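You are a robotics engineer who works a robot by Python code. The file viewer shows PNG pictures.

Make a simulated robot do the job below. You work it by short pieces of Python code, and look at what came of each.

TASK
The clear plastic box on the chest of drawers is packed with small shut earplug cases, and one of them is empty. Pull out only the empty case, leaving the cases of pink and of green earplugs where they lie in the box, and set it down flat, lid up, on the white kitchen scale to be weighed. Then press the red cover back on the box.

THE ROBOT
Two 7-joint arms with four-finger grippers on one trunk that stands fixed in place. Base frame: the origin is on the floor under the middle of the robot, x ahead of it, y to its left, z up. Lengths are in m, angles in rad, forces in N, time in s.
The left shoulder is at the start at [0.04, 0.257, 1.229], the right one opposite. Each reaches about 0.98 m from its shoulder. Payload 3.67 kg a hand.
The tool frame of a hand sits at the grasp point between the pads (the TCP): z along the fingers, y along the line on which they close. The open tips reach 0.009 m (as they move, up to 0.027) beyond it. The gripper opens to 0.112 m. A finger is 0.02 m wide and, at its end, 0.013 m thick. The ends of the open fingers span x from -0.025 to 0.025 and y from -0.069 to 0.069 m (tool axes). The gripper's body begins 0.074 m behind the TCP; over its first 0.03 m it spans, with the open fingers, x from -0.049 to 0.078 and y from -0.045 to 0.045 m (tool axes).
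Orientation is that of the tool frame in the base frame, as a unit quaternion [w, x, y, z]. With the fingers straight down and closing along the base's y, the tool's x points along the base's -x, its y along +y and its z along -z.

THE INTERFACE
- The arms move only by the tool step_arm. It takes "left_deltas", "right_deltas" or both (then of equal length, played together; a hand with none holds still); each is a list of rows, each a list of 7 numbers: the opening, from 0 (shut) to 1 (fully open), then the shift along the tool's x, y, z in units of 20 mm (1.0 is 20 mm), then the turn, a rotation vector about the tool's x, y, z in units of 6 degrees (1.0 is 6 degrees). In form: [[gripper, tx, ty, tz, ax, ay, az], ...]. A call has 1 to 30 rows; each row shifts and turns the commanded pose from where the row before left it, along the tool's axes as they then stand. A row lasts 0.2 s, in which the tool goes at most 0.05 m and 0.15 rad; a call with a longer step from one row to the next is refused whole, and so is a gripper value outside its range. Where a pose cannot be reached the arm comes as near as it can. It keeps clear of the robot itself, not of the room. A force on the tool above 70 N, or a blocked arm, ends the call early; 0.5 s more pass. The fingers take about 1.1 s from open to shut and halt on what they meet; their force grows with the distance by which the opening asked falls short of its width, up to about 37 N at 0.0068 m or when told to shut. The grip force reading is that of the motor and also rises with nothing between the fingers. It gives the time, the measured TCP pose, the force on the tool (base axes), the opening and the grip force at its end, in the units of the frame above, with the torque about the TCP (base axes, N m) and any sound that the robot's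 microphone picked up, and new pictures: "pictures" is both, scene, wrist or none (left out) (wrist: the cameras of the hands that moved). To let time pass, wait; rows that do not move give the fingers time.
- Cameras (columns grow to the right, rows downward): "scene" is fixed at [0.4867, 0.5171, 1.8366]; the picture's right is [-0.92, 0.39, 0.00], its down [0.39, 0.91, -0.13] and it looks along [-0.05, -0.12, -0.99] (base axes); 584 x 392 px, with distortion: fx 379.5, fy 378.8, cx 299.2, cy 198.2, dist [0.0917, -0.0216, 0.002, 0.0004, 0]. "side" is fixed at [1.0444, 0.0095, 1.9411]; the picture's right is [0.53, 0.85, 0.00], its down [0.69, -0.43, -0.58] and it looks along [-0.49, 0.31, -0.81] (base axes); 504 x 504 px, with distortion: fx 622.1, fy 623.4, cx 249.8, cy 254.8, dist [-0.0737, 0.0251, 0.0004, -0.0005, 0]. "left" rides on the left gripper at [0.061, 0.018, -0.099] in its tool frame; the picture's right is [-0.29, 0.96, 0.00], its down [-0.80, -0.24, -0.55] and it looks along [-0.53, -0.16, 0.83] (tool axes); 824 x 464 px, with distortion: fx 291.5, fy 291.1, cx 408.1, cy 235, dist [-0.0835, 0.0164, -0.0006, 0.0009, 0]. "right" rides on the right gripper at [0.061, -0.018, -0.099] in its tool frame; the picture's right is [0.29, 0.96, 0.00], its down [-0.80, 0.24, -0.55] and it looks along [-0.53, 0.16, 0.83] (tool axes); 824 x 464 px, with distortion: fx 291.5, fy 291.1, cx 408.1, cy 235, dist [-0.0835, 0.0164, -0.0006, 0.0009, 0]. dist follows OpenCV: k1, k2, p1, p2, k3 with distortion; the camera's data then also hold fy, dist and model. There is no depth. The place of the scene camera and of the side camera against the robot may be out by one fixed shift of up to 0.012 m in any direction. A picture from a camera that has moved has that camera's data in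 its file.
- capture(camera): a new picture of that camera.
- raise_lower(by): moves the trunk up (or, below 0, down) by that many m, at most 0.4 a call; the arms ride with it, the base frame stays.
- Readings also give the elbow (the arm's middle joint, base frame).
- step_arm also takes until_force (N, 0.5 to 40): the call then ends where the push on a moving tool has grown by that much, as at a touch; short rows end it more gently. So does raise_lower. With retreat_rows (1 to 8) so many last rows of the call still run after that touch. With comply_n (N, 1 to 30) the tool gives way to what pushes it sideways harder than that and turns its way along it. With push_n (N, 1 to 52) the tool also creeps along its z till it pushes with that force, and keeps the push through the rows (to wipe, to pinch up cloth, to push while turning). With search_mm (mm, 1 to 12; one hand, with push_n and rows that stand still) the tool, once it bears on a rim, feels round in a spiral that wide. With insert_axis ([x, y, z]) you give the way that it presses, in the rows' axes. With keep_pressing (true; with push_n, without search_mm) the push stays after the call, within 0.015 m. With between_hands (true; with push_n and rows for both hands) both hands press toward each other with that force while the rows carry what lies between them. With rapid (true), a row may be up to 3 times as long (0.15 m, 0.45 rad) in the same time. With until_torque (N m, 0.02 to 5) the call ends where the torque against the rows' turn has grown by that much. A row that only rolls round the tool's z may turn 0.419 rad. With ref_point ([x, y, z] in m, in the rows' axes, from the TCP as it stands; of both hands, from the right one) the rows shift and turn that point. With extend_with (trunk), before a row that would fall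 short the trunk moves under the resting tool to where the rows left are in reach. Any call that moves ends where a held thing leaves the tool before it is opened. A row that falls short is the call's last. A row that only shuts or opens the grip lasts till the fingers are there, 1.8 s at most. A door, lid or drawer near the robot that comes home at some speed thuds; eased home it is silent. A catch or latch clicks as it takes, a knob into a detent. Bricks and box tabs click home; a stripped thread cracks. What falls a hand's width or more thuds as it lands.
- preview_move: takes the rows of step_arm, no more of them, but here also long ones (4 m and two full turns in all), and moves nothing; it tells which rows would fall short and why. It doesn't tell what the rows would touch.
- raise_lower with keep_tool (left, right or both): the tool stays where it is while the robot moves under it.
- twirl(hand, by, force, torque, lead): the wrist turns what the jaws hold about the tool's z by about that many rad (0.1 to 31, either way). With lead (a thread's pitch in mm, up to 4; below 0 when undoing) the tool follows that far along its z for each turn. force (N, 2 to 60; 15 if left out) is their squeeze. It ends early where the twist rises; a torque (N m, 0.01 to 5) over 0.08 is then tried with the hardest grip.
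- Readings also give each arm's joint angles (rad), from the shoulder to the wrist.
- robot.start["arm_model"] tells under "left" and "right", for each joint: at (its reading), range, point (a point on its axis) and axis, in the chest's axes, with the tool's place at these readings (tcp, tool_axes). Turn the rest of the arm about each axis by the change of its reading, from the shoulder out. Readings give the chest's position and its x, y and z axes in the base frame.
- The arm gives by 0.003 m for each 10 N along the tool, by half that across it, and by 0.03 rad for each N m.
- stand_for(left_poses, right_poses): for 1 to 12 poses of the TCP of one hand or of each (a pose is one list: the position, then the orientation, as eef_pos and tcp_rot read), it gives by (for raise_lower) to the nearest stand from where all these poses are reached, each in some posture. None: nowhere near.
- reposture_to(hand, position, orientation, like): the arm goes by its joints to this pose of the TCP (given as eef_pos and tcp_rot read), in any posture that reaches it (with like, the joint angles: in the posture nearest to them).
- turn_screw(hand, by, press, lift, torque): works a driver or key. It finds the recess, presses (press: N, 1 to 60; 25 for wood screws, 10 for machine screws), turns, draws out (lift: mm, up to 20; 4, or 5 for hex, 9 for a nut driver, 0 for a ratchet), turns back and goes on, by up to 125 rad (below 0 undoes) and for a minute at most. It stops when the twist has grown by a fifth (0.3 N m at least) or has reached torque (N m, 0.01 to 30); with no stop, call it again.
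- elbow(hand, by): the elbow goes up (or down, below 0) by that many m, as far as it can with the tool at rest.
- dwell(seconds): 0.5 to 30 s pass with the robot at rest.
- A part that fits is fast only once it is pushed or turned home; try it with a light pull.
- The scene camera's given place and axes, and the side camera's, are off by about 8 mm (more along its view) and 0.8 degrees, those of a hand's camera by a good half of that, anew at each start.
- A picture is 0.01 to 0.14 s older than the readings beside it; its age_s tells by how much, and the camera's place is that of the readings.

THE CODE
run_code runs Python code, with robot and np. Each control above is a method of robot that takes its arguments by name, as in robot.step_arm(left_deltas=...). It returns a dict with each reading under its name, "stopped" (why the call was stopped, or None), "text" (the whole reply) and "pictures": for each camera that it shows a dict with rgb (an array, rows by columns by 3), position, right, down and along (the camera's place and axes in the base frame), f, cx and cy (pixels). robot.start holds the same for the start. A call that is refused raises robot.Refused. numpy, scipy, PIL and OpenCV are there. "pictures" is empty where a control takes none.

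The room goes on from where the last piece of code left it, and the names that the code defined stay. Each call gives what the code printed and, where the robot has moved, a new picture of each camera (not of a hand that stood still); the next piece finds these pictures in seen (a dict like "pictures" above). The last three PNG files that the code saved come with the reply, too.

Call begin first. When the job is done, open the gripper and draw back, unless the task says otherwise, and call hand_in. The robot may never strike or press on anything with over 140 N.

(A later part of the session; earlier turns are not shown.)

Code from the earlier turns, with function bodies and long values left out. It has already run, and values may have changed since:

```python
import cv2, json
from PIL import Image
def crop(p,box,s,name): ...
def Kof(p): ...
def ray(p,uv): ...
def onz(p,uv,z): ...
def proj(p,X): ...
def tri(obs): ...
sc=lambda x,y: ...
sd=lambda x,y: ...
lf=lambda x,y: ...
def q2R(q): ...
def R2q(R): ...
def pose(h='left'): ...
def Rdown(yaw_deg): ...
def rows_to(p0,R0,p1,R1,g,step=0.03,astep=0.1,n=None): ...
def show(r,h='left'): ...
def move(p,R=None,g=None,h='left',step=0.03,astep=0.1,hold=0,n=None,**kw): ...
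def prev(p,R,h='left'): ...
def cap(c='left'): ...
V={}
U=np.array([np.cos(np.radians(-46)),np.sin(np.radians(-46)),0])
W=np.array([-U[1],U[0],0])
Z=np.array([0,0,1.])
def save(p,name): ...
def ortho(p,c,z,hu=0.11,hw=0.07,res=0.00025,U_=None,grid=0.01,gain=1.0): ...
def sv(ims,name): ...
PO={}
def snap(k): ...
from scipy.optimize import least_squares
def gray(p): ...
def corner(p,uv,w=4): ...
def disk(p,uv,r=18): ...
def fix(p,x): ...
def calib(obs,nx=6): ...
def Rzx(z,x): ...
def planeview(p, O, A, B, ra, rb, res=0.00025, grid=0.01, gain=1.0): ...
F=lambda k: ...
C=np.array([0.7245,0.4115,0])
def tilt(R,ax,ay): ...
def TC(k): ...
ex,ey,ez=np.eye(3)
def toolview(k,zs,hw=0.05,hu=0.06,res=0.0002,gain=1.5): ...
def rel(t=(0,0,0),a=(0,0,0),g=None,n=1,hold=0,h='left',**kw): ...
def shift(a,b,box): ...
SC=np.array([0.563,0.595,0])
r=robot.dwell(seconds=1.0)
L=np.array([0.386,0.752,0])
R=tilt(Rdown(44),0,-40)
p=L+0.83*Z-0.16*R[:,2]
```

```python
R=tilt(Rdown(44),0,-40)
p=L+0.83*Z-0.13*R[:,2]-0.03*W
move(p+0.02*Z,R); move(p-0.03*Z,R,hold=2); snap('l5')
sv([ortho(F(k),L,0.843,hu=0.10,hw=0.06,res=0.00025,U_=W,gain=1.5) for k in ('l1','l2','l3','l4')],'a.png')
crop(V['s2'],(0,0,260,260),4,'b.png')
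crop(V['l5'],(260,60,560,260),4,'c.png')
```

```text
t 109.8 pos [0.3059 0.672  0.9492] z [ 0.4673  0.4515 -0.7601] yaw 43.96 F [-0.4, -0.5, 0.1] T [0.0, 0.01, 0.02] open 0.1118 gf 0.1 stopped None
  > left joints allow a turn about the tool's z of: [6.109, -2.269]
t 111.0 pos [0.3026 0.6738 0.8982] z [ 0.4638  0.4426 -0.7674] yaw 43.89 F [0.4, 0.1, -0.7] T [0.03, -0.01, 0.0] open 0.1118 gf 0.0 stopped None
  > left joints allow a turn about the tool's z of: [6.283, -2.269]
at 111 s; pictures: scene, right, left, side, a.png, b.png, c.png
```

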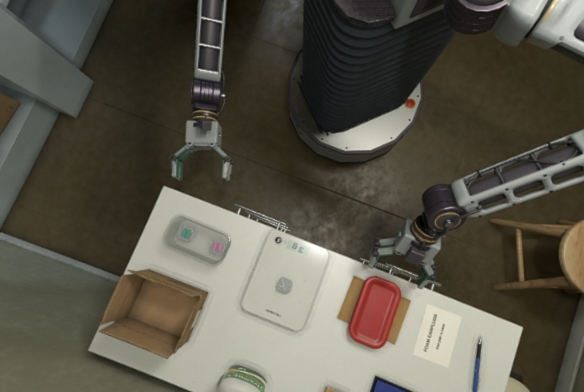

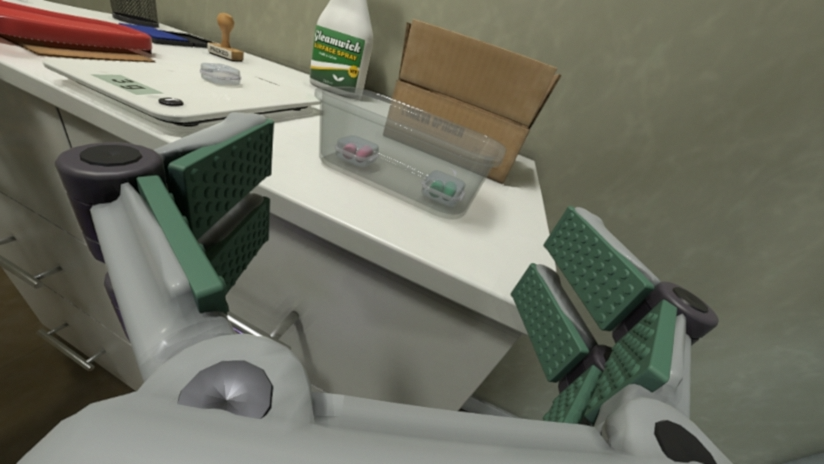

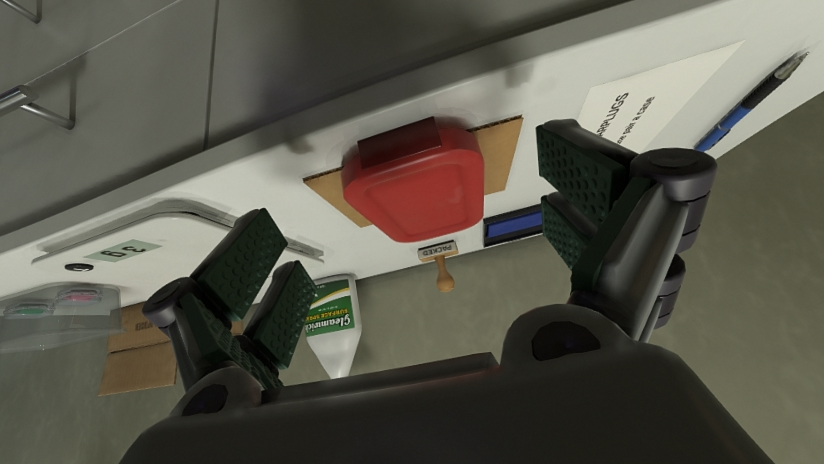

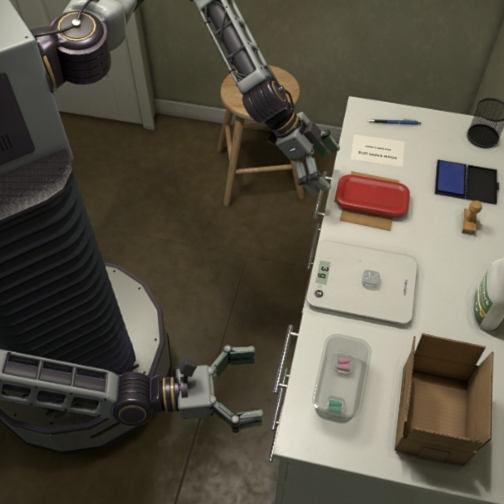

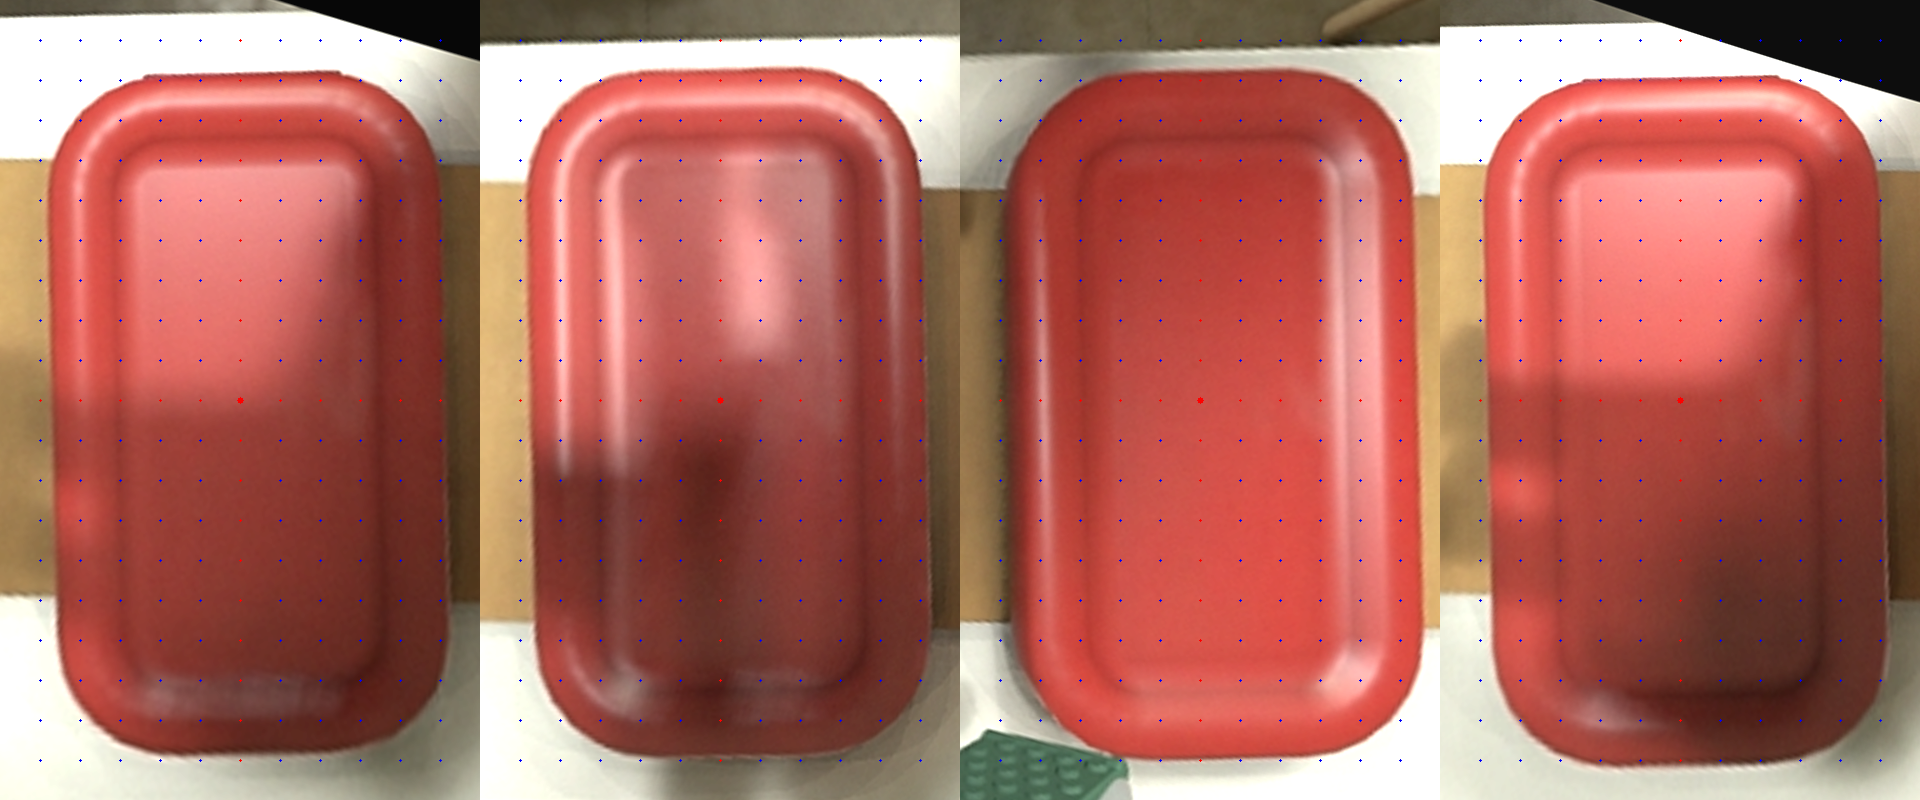

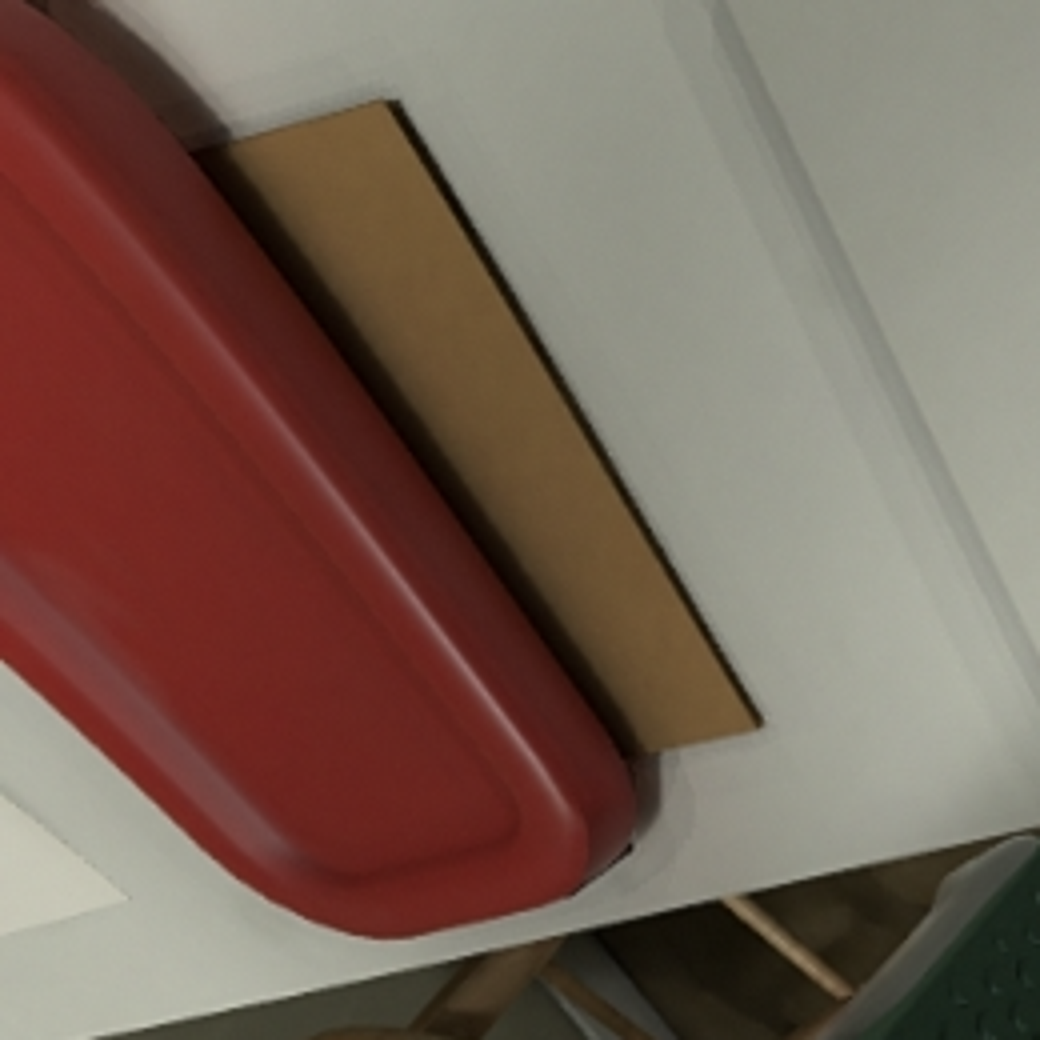

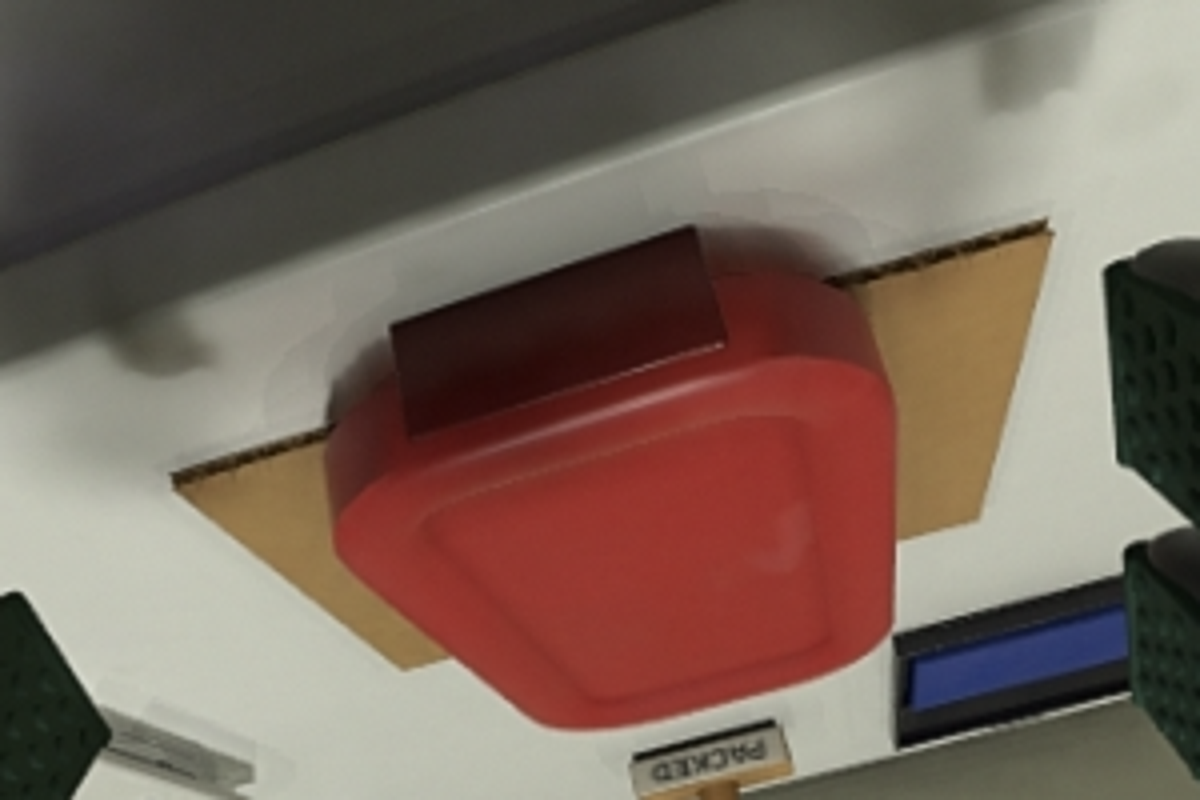

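```python
L=np.array([0.386,0.752,0])+0.003*W-0.0025*U
a=planeview(F('l5'),L-0.0855*W+0.82*Z,U,-Z,(-0.06,0.06),(-0.045,0.015),res=0.000125,gain=2,grid=0.005)
b=planeview(F('s2'),L+0.049*U+0.82*Z,W,-Z,(-0.10,0.02),(-0.045,0.015),res=0.000125,gain=2,grid=0.005)
Image.fromarray(np.vstack([a,b])).save('a.png')
def redmask(p):
    im=np.asarray(p['rgb']).astype(float); r,g,b=im[...,0],im[...,1],im[...,2]
    return (r-g)/(r+g+10)
def lidcontour(p,seed):
    m=((redmask(p)>0.27)|((redmask(p)>0.15)&(np.asarray(p['rgb'])[...,2]>0.85*np.asarray(p['rgb'])[...,1]))).astype(np.uint8)
    cs,_=cv2.findContours(m,cv2.RETR_EXTERNAL,cv2.CHAIN_APPROX_NONE); return max(cs,key=cv2.contourArea)[:,0]
ims=[]
for k in ('l1','l2','l3','l4'):
    c=lidcontour(V[k],None); im=np.asarray(V[k]['rgb']).astype(np.uint8).copy(); im[c[:,1],c[:,0]]=(0,255,0); ims.append(im[:280,270:560])
sv([cv2.resize(i,None,fx=1.5,fy=1.5) for i in ims],'b.png')
```

```text
at 111 s; pictures: a.png, b.png
```

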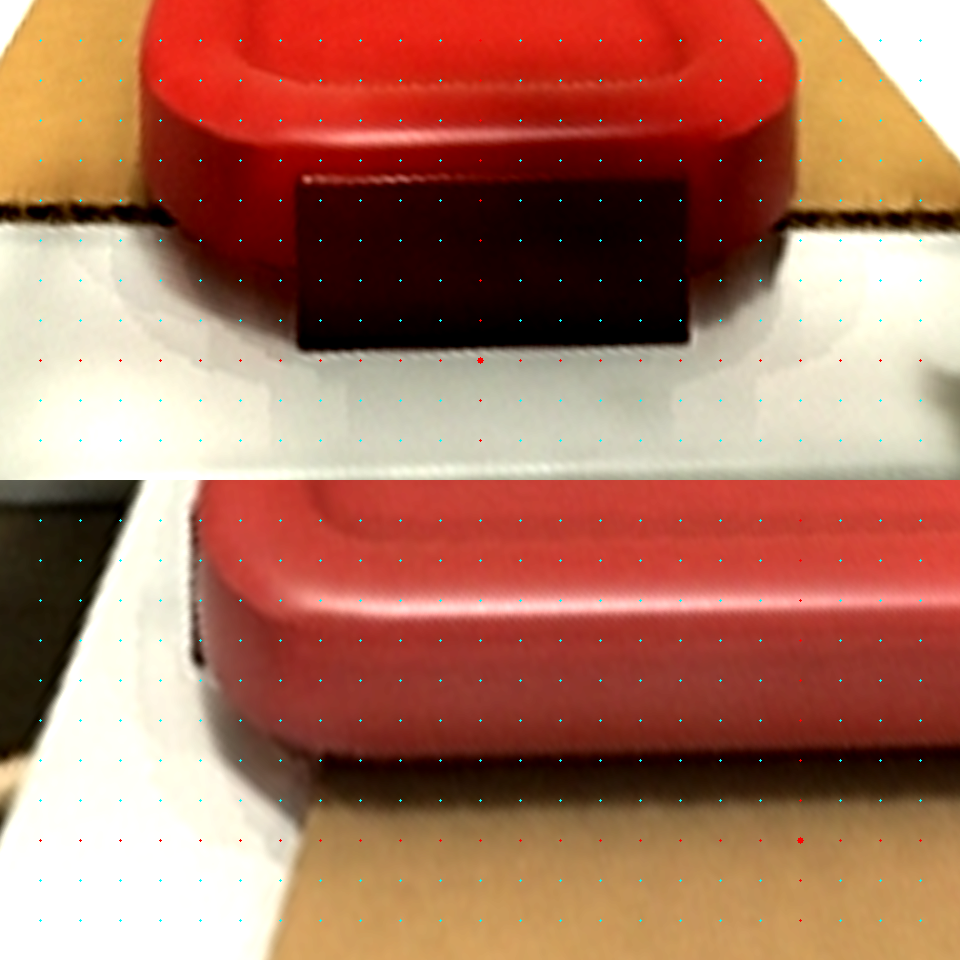

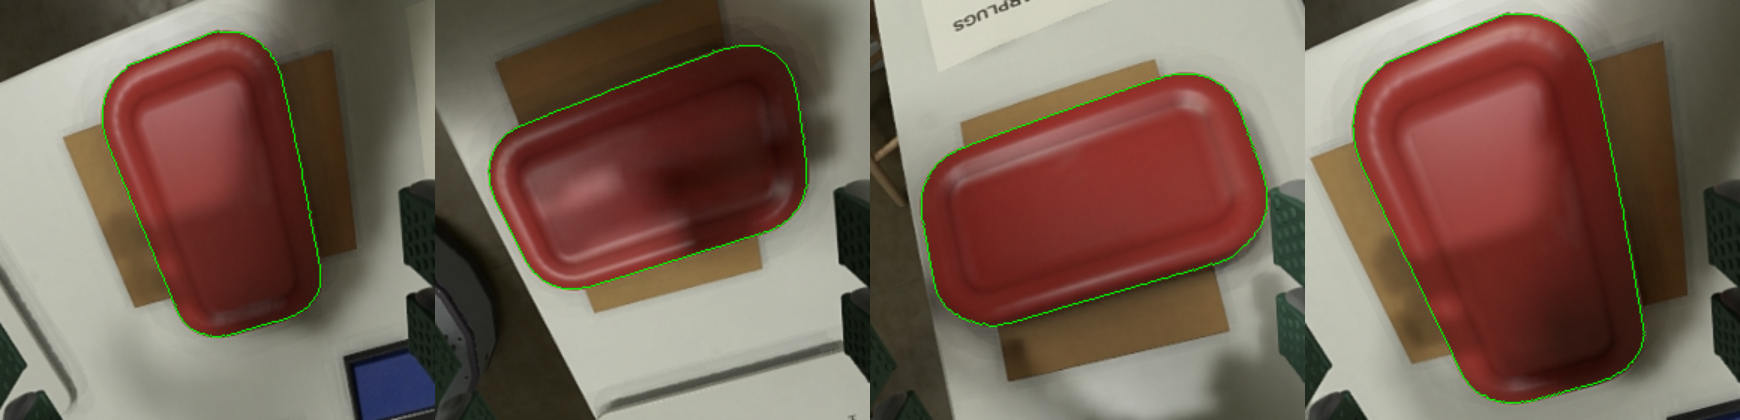

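```python
def rr_sd(x,y,a,b,r):
    qx=np.abs(x)-(a-r);qy=np.abs(y)-(b-r)
    return np.hypot(np.maximum(qx,0),np.maximum(qy,0))+np.minimum(np.maximum(qx,qy),0)-r
def rr_pts(a,b,r,n=200):
    # evenly spread outline points and normals
    t=np.linspace(0,np.pi/2,12,endpoint=False);P=[];N=[]
    for i,(sx,sy) in enumerate([(1,1),(-1,1),(-1,-1),(1,-1)]):
        for tt in t+i*np.pi/2:
            nn=np.array([np.cos(tt),np.sin(tt)]);P.append(np.array([sx*(a-r),sy*(b-r)])+r*nn);N.append(nn)
    for s in (1,-1):
        for x in np.linspace(-(a-r),a-r,36): P.append([x,s*b]);N.append([0,s])
        for y in np.linspace(-(b-r),b-r,14): P.append([s*a,y]);N.append([s,0])
    return np.array(P),np.array(N,float)
def rays(p,uv):
    n=cv2.undistortPointsIter(np.array(uv,float).reshape(-1,1,2),Kof(p),np.array(p['dist'],float),None,None,(3,50,1e-10))[:,0]
    return np.array(p['position'],float),n[:,:1]*p['right']+n[:,1:]*p['down']+p['along']
def subcontour(p):
    m=cv2.resize(redmask(p).astype(np.float32),None,fx=4,fy=4,interpolation=cv2.INTER_LINEAR)
    c=lidcontour(p,None); M=np.zeros(p['rgb'].shape[:2],np.uint8); cv2.fillPoly(M,[c],1)
    M4=cv2.resize(M.astype(np.float32),None,fx=4,fy=4,interpolation=cv2.INTER_LINEAR)
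    cs,_=cv2.findContours((cv2.GaussianBlur(M4,(0,0),3)>0.5).astype(np.uint8),cv2.RETR_EXTERNAL,cv2.CHAIN_APPROX_NONE)
    return (max(cs,key=cv2.contourArea)[::8,0]+.5)/4-.5
ks=('l1','l2','l3','l4'); RY={k:rays(F(k),subcontour(V[k])) for k in ks}
def lidres(v,RY,zs=(0.831,0.8475)):
    cx,cy,th,a,b,r=v[:6];out=[]
    e1=np.array([np.cos(th),np.sin(th)]);e2=np.array([-e1[1],e1[0]])
    for k,(o,d) in RY.items():
        s=[]
        for z in np.linspace(zs[0],zs[1],4):
            X=(o+d*((z-o[2])/d[:,2:]))[:,:2]-[cx,cy]; s.append(rr_sd(X@e1,X@e2,a,b,r))
        out.append(np.min(s,0))
    return np.concatenate(out)
s=least_squares(lidres,[L[0],L[1],np.radians(45),0.085,0.048,0.025],args=(RY,),loss='soft_l1',f_scale=0.0005,x_scale=0.001)
LV=s.x;print(LV,np.degrees(LV[2]),np.std(s.fun))
for k in ks:
    s=least_squares(lambda v:lidres(np.r_[v,LV[5]],{k:RY[k]}),LV[:5],loss='soft_l1',f_scale=0.0005,x_scale=0.001);print(k,s.x,np.degrees(s.x[2]),np.std(s.fun))
```

```text
[0.3865 0.756  0.7898 0.0839 0.0481 0.029 ] 45.25000669313001 0.0007038139023631569
l1 [0.3857 0.7548 0.7852 0.0832 0.048 ] 44.988665869627766 0.0002741615694843949
l2 [0.3862 0.7562 0.7864 0.084  0.0482] 45.05827933911549 0.00020687320584762128
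l3 [0.3866 0.7568 0.7909 0.0842 0.0479] 45.31625601142894 0.0002834367858729745
l4 [0.3872 0.7555 0.7842 0.0835 0.0481] 44.929585893423564 0.0002418206105248563
at 111 s; pictures: none, as the robot has not moved
```

```python
L=np.array([0.3864,0.7558,0])
p,R=pose()
move(p+0.05*Z,R)
move(L+0.94*Z,Rdown(45.05),astep=0.08)
move(L+0.875*Z,Rdown(45.05),step=0.015,hold=2); snap('l6')
p,R=pose()
sv([planeview(TC('l6'),(p[2]-0.847)*ez,ey,-ex,(-0.08,0.08),(-0.10,0.10),res=0.00025,gain=1.3)],'a.png')
```

```text
t 111.9 pos [0.3034 0.6732 0.9483] z [ 0.4624  0.4422 -0.7685] yaw 43.91 F [-0.8, 0.0, 0.0] T [0.01, 0.01, -0.03] open 0.1118 gf 0.0 stopped None
  > left joints allow a turn about the tool's z of: [6.109, -2.269]
t 114.2 pos [0.3856 0.7571 0.94  ] z [-0.0029 -0.0034 -1.    ] yaw 45.03 F [0.3, 0.0, 0.6] T [-0.03, -0.01, 0.02] open 0.1118 gf 0.1 stopped None
  > left joints allow a turn about the tool's z of: [3.491, -2.443]
t 115.7 pos [0.3865 0.7554 0.8748] z [-0.0008  0.0018 -1.    ] yaw 45.03 F [0.2, -0.6, -0.2] T [-0.01, -0.01, 0.04] open 0.1118 gf 0.1 stopped None
  > left joints allow a turn about the tool's z of: [3.491, -2.443]
at 116 s; pictures: scene, right, left, side, a.png
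```

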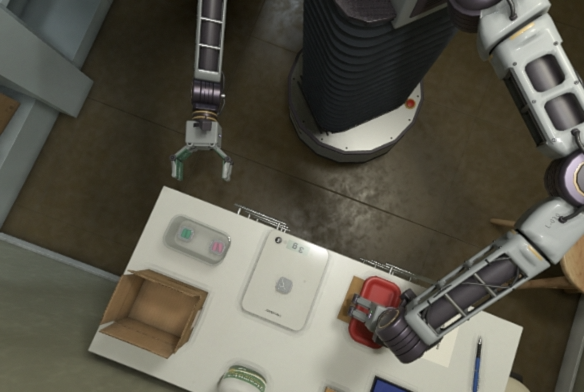

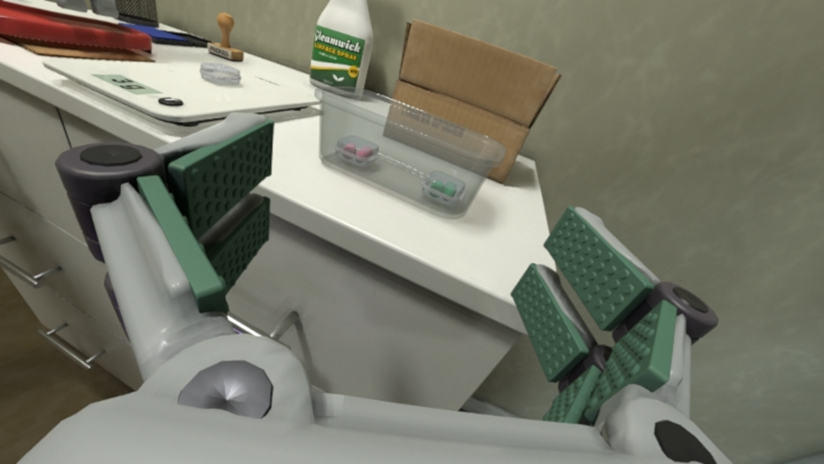

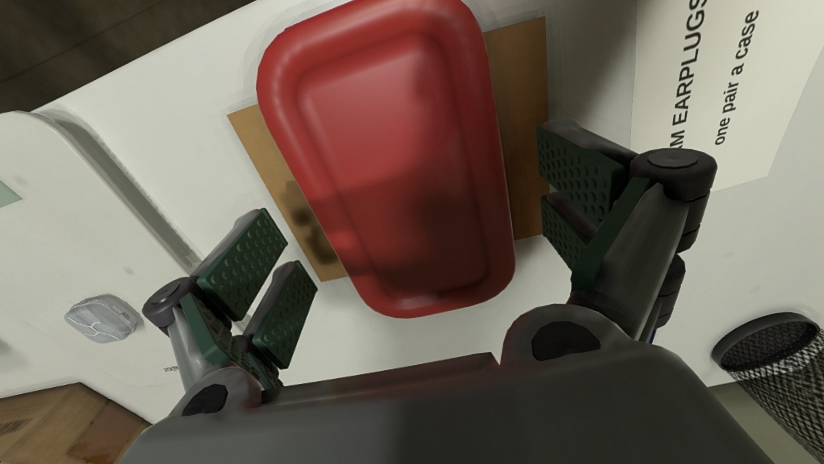

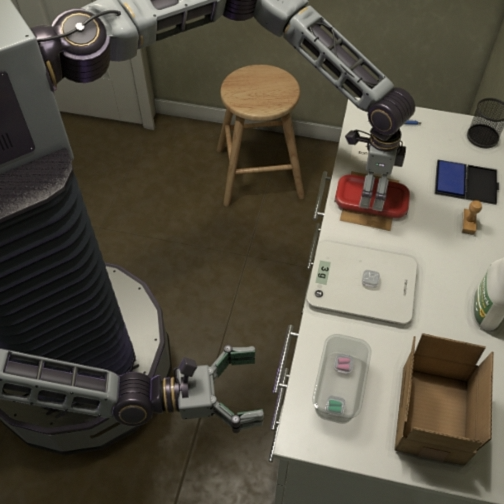

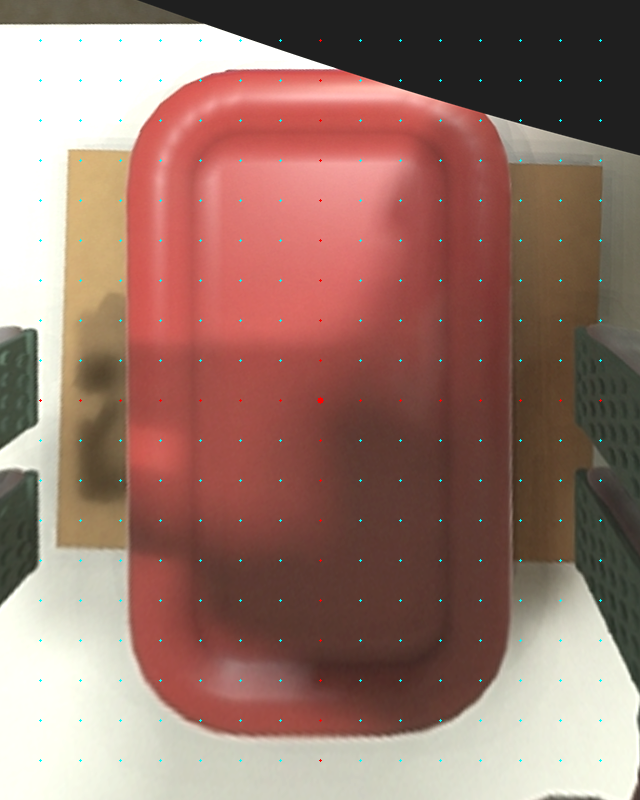

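```python
rel((-0.0007,0,0.030),n=8,until_force=3.0)
rel(g=0.100/0.112,hold=1)
r=rel(g=0.0905/0.112,hold=3); print(r.get('left_mean force'))
snap('l7'); p,R=pose()
sv([planeview(TC('l7'),(p[2]-0.847)*ez,ey,-ex,(-0.08,0.08),(-0.10,0.10),res=0.00025,gain=1.3)],'a.png')
```

```text
t 117.6 pos [0.3874 0.7572 0.8455] z [-0.0008  0.0018 -1.    ] yaw 45.03 F [0.4, 0.6, 0.1] T [-0.02, -0.01, -0.06] open 0.1118 gf 0.1 stopped None
  > left joints allow a turn about the tool's z of: [3.316, -2.443]
t 118.4 pos [0.3885 0.7565 0.8459] z [-0.0026  0.0011 -1.    ] yaw 45.03 F [-0.3, -0.3, -0.8] T [0.03, 0.02, 0.02] open 0.1 gf 0.0 stopped None
  > left joints allow a turn about the tool's z of: [3.316, -2.443]
t 119.6 pos [0.3874 0.7575 0.844 ] z [ 0.0037  0.0015 -1.    ] yaw 45.18 F [0.0, 0.1, 0.3] T [-0.01, 0.07, 0.02] open 0.0976 gf 36.7 stopped None
  > left joints allow a turn about the tool's z of: [3.316, -2.443]
[0.01, -0.04, 0.47]
at 120 s; pictures: scene, right, left, side, a.png
```

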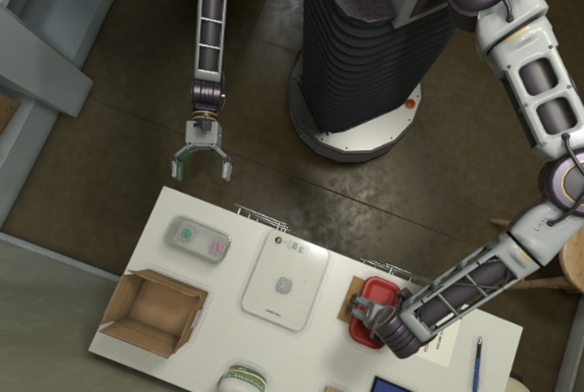

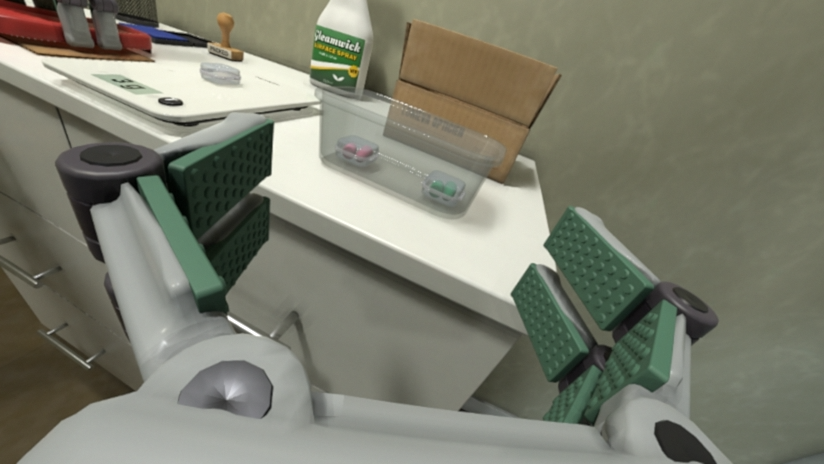

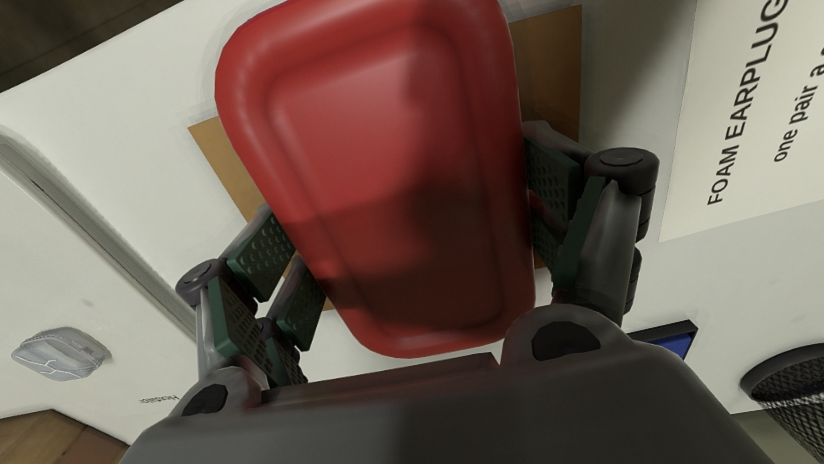

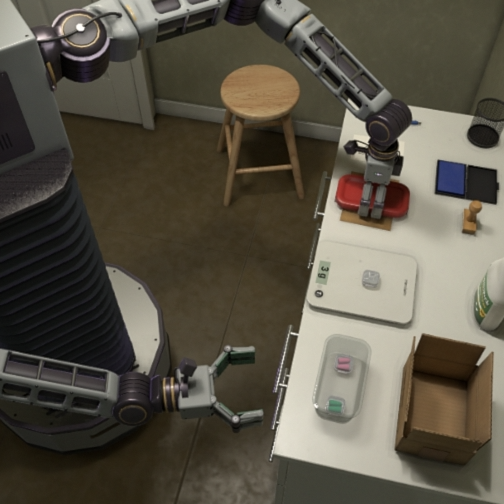

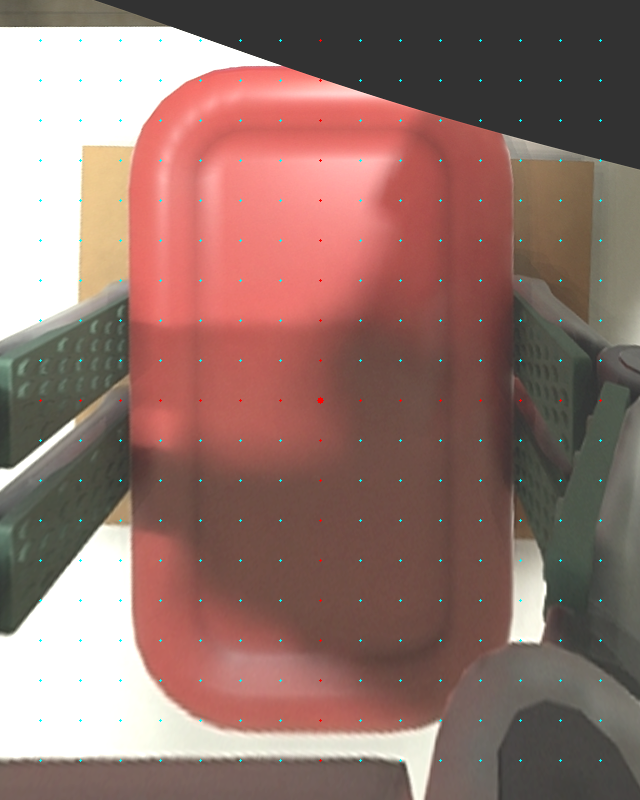

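```python
r=rel((0,0,-0.02),n=5,hold=2); print(r.get('left_mean force'))
r=rel((0,0,-0.09),n=6,hold=2); snap('l8')
from scipy.ndimage import map_coordinates, gaussian_filter1d
def rimedges(p,v,z,rng=0.003):
    cx,cy,th,a,b,r=v; P,N=rr_pts(a,b,r)
    e1=np.array([np.cos(th),np.sin(th)]);e2=np.array([-e1[1],e1[0]]);B=np.array([e1,e2])
    g=gray(p).astype(float); ts=np.arange(-rng,rng+1e-9,0.0001); out=[]
    for pt,n in zip(P,N):
        tg=np.array([-n[1],n[0]]); prof=0
        for dt in (-0.001,0,0.001):
            X=np.c_[(pt+dt*tg+ts[:,None]*n)@B+[cx,cy],np.full(len(ts),z)]; uv=proj(p,X)
            prof=prof+map_coordinates(g,[uv[:,1],uv[:,0]],order=1,cval=0)/3
        if prof.min()<75: continue
        d=gaussian_filter1d(prof,3,order=1); i=np.argmax(d[3:-3])+3
        if d[i]>0.5 and 3<i<len(ts)-4: out.append(proj(p,np.r_[(pt+ts[i]*n)@B+[cx,cy],z])[0])
    return np.array(out)
BV=np.array([C[0]+0.002*U[0],C[1]+0.002*U[1],np.radians(-46.5),0.0825,0.046,0.027])
ks=('b1','b2','b3','b4','g1','g2','g8'); 
ED={k:rimedges(F(k),BV,0.875) for k in ks}; RB={k:rays(F(k),ED[k]) for k in ks}
s=least_squares(lambda v:lidres(v,RB,(v[6]-0.005,v[6])),np.r_[BV,0.876],loss='soft_l1',f_scale=0.0003,x_scale=0.001)
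BV2=s.x;print(BV2,np.degrees(BV2[2]),np.std(s.fun),(np.r_[BV2[:2],0]-C)@U,(np.r_[BV2[:2],0]-C)@W)
for k in ks:
    s=least_squares(lambda v:lidres(np.r_[v,BV2[3:6]],{k:RB[k]},(BV2[6]-0.005,BV2[6])),BV2[:3],loss='soft_l1',f_scale=0.0003,x_scale=0.001);print(k,len(ED[k]),round((np.r_[s.x[:2],0]-C)@U,4),round((np.r_[s.x[:2],0]-C)@W,4),round(np.degrees(s.x[2]),2),round(np.median(np.abs(s.fun)),5))
ims=[]
for k in ('b1','b4','g1','g8'):
    im=cv2.resize(np.asarray(V[k]['rgb']).astype(np.uint8)[:290,290:510],None,fx=2,fy=2)
    for u,v in ED[k]: cv2.circle(im,(int((u-290)*2+1),int(v*2+1)),1,(255,0,0),-1)
    ims.append(im)
sv(ims,'a.png')
```

```text
t 121.1 pos [0.3868 0.7568 0.866 ] z [ 0.0055  0.0023 -1.    ] yaw 45.18 F [0.1, 0.0, 0.2] T [0.0, 0.0, -0.02] open 0.0976 gf 36.5 stopped None
  > left joints allow a turn about the tool's z of: [3.491, -2.443]
[-0.23, 0.07, -0.07]
t 122.9 pos [0.3871 0.7567 0.9542] z [ 0.0063  0.0004 -1.    ] yaw 45.03 F [1.0, -0.7, -0.1] T [0.0, 0.02, 0.01] open 0.0976 gf 36.5 stopped None
  > left joints allow a turn about the tool's z of: [3.491, -2.443]
[ 0.7256  0.4102 -0.8121  0.0821  0.0458  0.0272  0.8781] -46.528964838673 0.0009210853429364352 0.0017006006213513242 -6.558234236387916e-05
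b1 114 0.0015 0.0004 -46.7 0.00027
b2 111 0.0002 -0.001 -46.58 0.00012
b3 66 0.0018 0.0022 -46.71 0.00013
b4 111 0.0022 0.0004 -46.54 0.00022
g1 86 0.0017 0.0 -46.48 8e-05
g2 69 0.0015 -0.0008 -46.51 0.0003
g8 76 0.0019 -0.0008 -46.62 0.00013
at 123 s; pictures: scene, right, left, side, a.png
```

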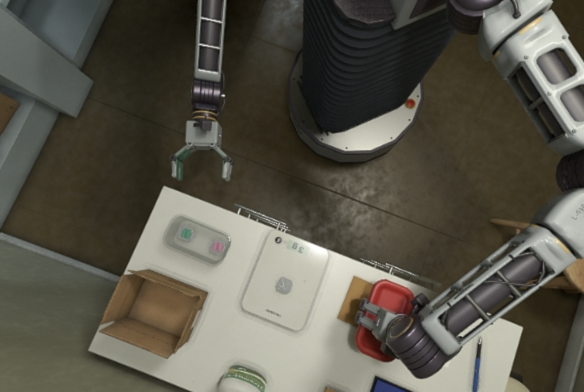

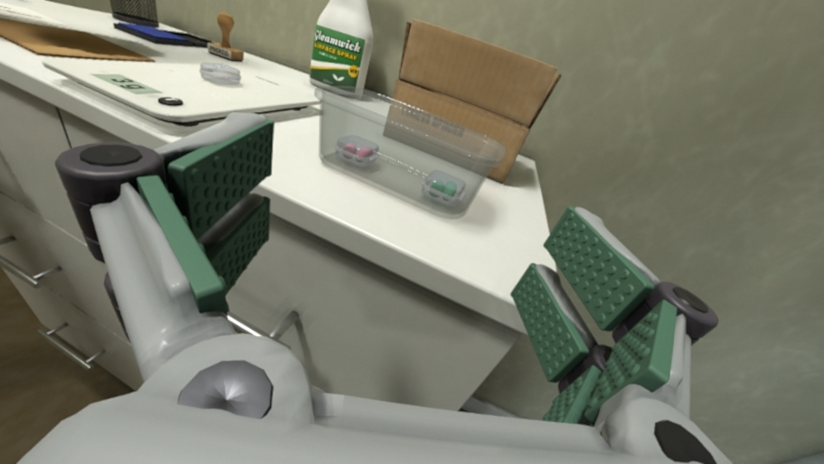

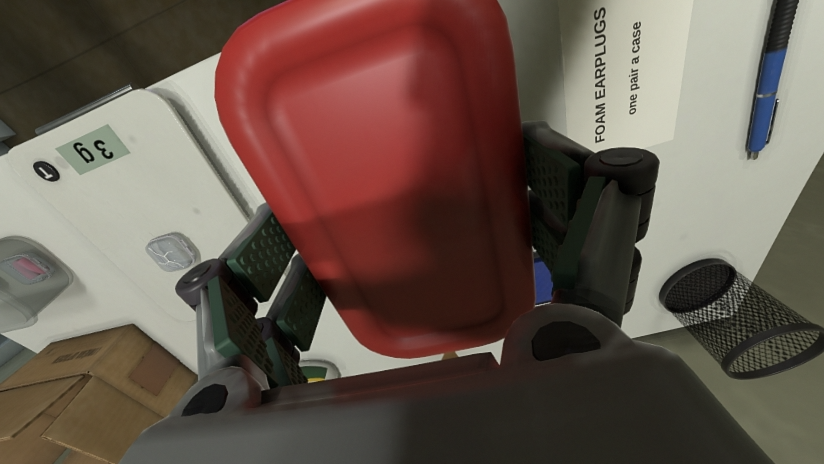

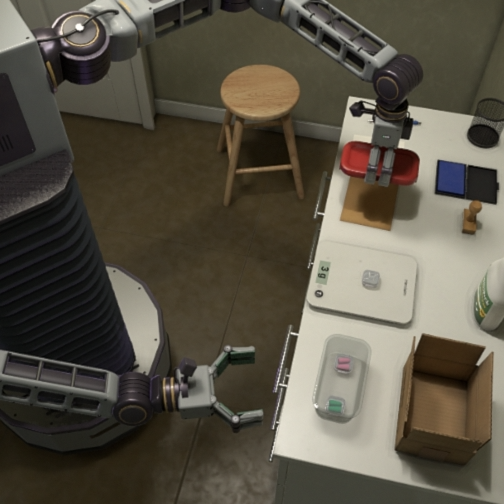

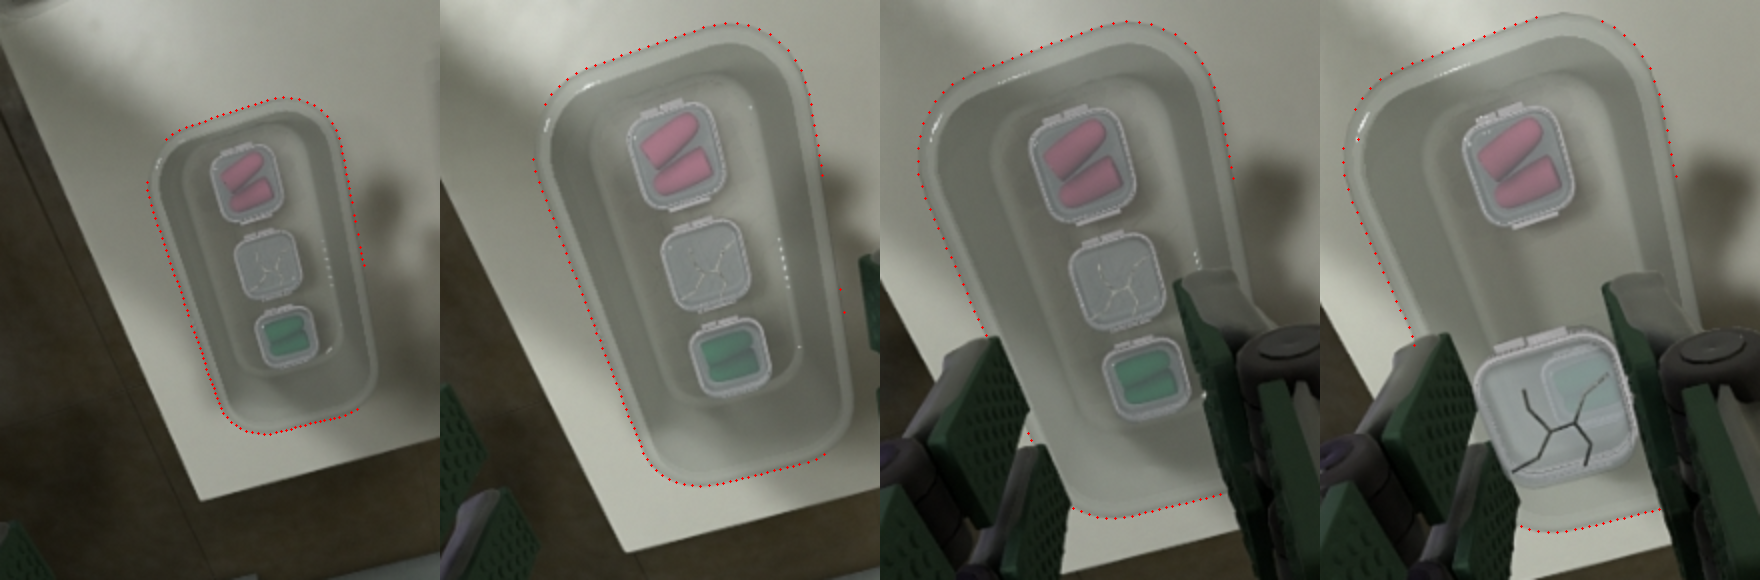

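```python
def FT(k):
    p,R=PO[k]; q=TC(k); q['position']=p+R@q['position']
    for n in ('right','down','along'): q[n]=R@q[n]
    return q
def fitbox(cam,z=0.8781,v0=None):
    v0=BV2[:6].copy() if v0 is None else v0
    for it in range(2):
        e=rimedges(cam,v0,z-0.002)
        s=least_squares(lambda v:lidres(np.r_[v,BV2[3:6]],{0:rays(cam,e)},(z-0.005,z)),v0[:3],loss='soft_l1',f_scale=0.0003,x_scale=0.001); v0=np.r_[s.x,BV2[3:6]]
    return len(e),round((np.r_[s.x[:2],0]-C)@U,4),round((np.r_[s.x[:2],0]-C)@W,4),round(np.degrees(s.x[2]),2),round(np.median(np.abs(s.fun)),5)
for k in ('g1','g2','g3','g4','g5','g6','g7','g8'):
    p,R=PO[k]; print(k,R.T@(V[k]['position']-p),'cam',fitbox(F(k)),'tcp',fitbox(FT(k)))
move([0.50,0.62,0.965],Rdown(-15),step=0.02,astep=0.08)
move(C-0.15*U+0.96*Z,Rdown(-46.6),step=0.02,astep=0.08,hold=2); snap('m1')
```

```text
g1 [ 0.0617  0.0179 -0.0992] cam (86, np.float64(0.0017), np.float64(0.0), np.float64(-46.48), np.float64(9e-05)) tcp (86, np.float64(0.0025), np.float64(0.0006), np.float64(-46.66), np.float64(0.00027))
g2 [ 0.0623  0.016  -0.0995] cam (73, np.float64(0.0016), np.float64(-0.0012), np.float64(-46.88), np.float64(0.0003)) tcp (69, np.float64(0.0024), np.float64(0.0012), np.float64(-47.03), np.float64(0.0003))
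g3 [ 0.0615  0.0171 -0.1   ] cam (41, np.float64(0.002), np.float64(0.0012), np.float64(-45.26), np.float64(0.00037)) tcp (45, np.float64(0.0027), np.float64(0.0014), np.float64(-46.9), np.float64(0.00042))
g4 [ 0.062   0.0165 -0.1006] cam (41, np.float64(0.0012), np.float64(0.0032), np.float64(-43.67), np.float64(0.00047)) tcp (42, np.float64(0.0028), np.float64(0.0028), np.float64(-47.18), np.float64(0.00044))
g5 [ 0.0617  0.0169 -0.1007] cam (37, np.float64(0.0011), np.float64(0.0003), np.float64(-48.79), np.float64(0.00096)) tcp (37, np.float64(0.0016), np.float64(-0.0003), np.float64(-46.87), np.float64(0.00036))
g6 [ 0.0599  0.0168 -0.1   ] cam (39, np.float64(0.0007), np.float64(0.0035), np.float64(-42.09), np.float64(0.00045)) tcp (35, np.float64(0.0036), np.float64(-0.009), np.float64(-55.77), np.float64(0.00081))
g7 [ 0.0608  0.0165 -0.1001] cam (35, np.float64(0.0015), np.float64(0.0008), np.float64(-46.41), np.float64(0.00028)) tcp (43, np.float64(0.0019), np.float64(-0.0015), np.float64(-47.63), np.float64(0.00054))
g8 [ 0.0605  0.0172 -0.0997] cam (79, np.float64(0.0019), np.float64(-0.0008), np.float64(-46.66), np.float64(0.00012)) tcp (78, np.float64(0.0015), np.float64(0.0005), np.float64(-46.8), np.float64(0.00011))
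t 126.2 pos [0.5009 0.6186 0.9638] z [-0.0077  0.003  -1.    ] yaw -14.93 F [-0.3, 0.7, -2.0] T [0.0, 0.02, -0.01] open 0.0976 gf 36.5 stopped None
  > left joints allow a turn about the tool's z of: [2.793, -3.142]
t 128.4 pos [0.617  0.5204 0.9603] z [ 0.0029 -0.0034 -1.    ] yaw -46.52 F [-0.5, 0.0, 0.1] T [0.0, 0.04, -0.01] open 0.0976 gf 35.9 stopped None
  > left joints allow a turn about the tool's z of: [2.269, -3.665]
at 128 s; pictures: scene, right, left, side
```

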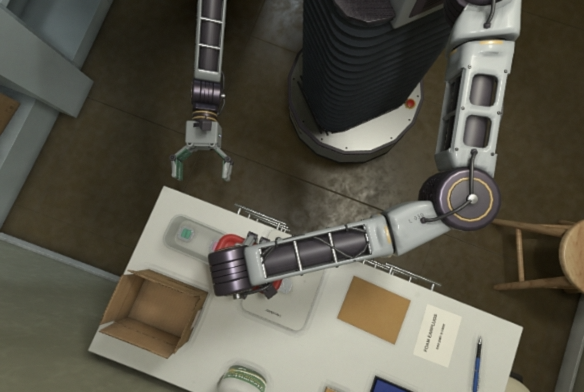

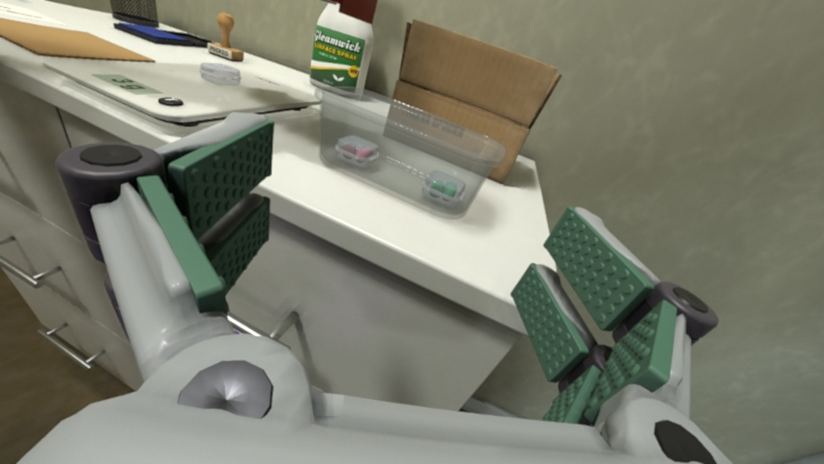

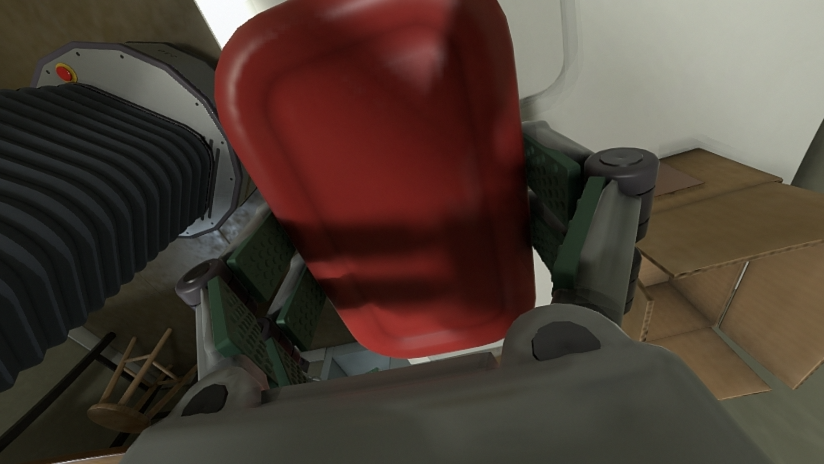

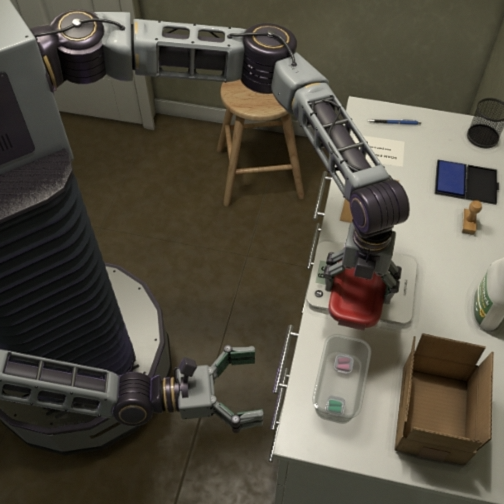

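```python
B=C+0.002*U+0.0008*W
move(B+0.95*Z,Rdown(-46.75),step=0.02,hold=1)
move(B+0.925*Z,Rdown(-46.75),step=0.01,hold=1)
rd=[]
for i in range(3):
    r=rel((0,0,0.006),n=2,hold=1,until_force=3.0); p,R=pose(); rd.append([(p-C)@U,(p-C)@W,p[2]])
print(np.array(rd))
snap('m2'); V['m2r']=cap('right')
crop(V['m2r'],(300,30,540,230),6,'c.png')
```

```text
t 130.7 pos [0.7279 0.4097 0.9495] z [ 0.0016  0.0037 -1.    ] yaw -47.03 F [0.9, -0.8, 0.1] T [-0.02, -0.01, 0.0] open 0.0976 gf 36.2 stopped None
  > left joints allow a turn about the tool's z of: [2.269, -3.665]
t 131.6 pos [0.728  0.4103 0.9266] z [-0.0021  0.0053 -1.    ] yaw -46.41 F [0.6, 0.1, -0.9] T [-0.01, 0.0, 0.01] open 0.0976 gf 35.8 stopped None
  > left joints allow a turn about the tool's z of: [2.269, -3.665]
t 132.3 pos [0.7287 0.4114 0.9197] z [-0.0029  0.0034 -1.    ] yaw -46.41 F [0.0, 0.6, -1.0] T [-0.04, -0.02, 0.01] open 0.0976 gf 36.8 stopped None
  > left joints allow a turn about the tool's z of: [2.269, -3.665]
t 133.2 pos [0.7291 0.4115 0.9125] z [-0.0021  0.0053 -1.    ] yaw -46.41 F [0.4, 0.1, -0.3] T [-0.01, -0.01, 0.0] open 0.0976 gf 36.1 stopped None
  > left joints allow a turn about the tool's z of: [2.269, -3.665]
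t 134.2 pos [0.7285 0.4117 0.9074] z [-0.0021  0.0053 -1.    ] yaw -46.41 F [0.1, -0.4, 0.0] T [0.01, 0.02, 0.0] open 0.0976 gf 36.3 stopped None
  > left joints allow a turn about the tool's z of: [2.269, -3.665]
[[0.003  0.003  0.9197]
 [0.0032 0.0033 0.9125]
 [0.0026 0.003  0.9074]]
at 134 s; pictures: scene, right, left, side, c.png
```

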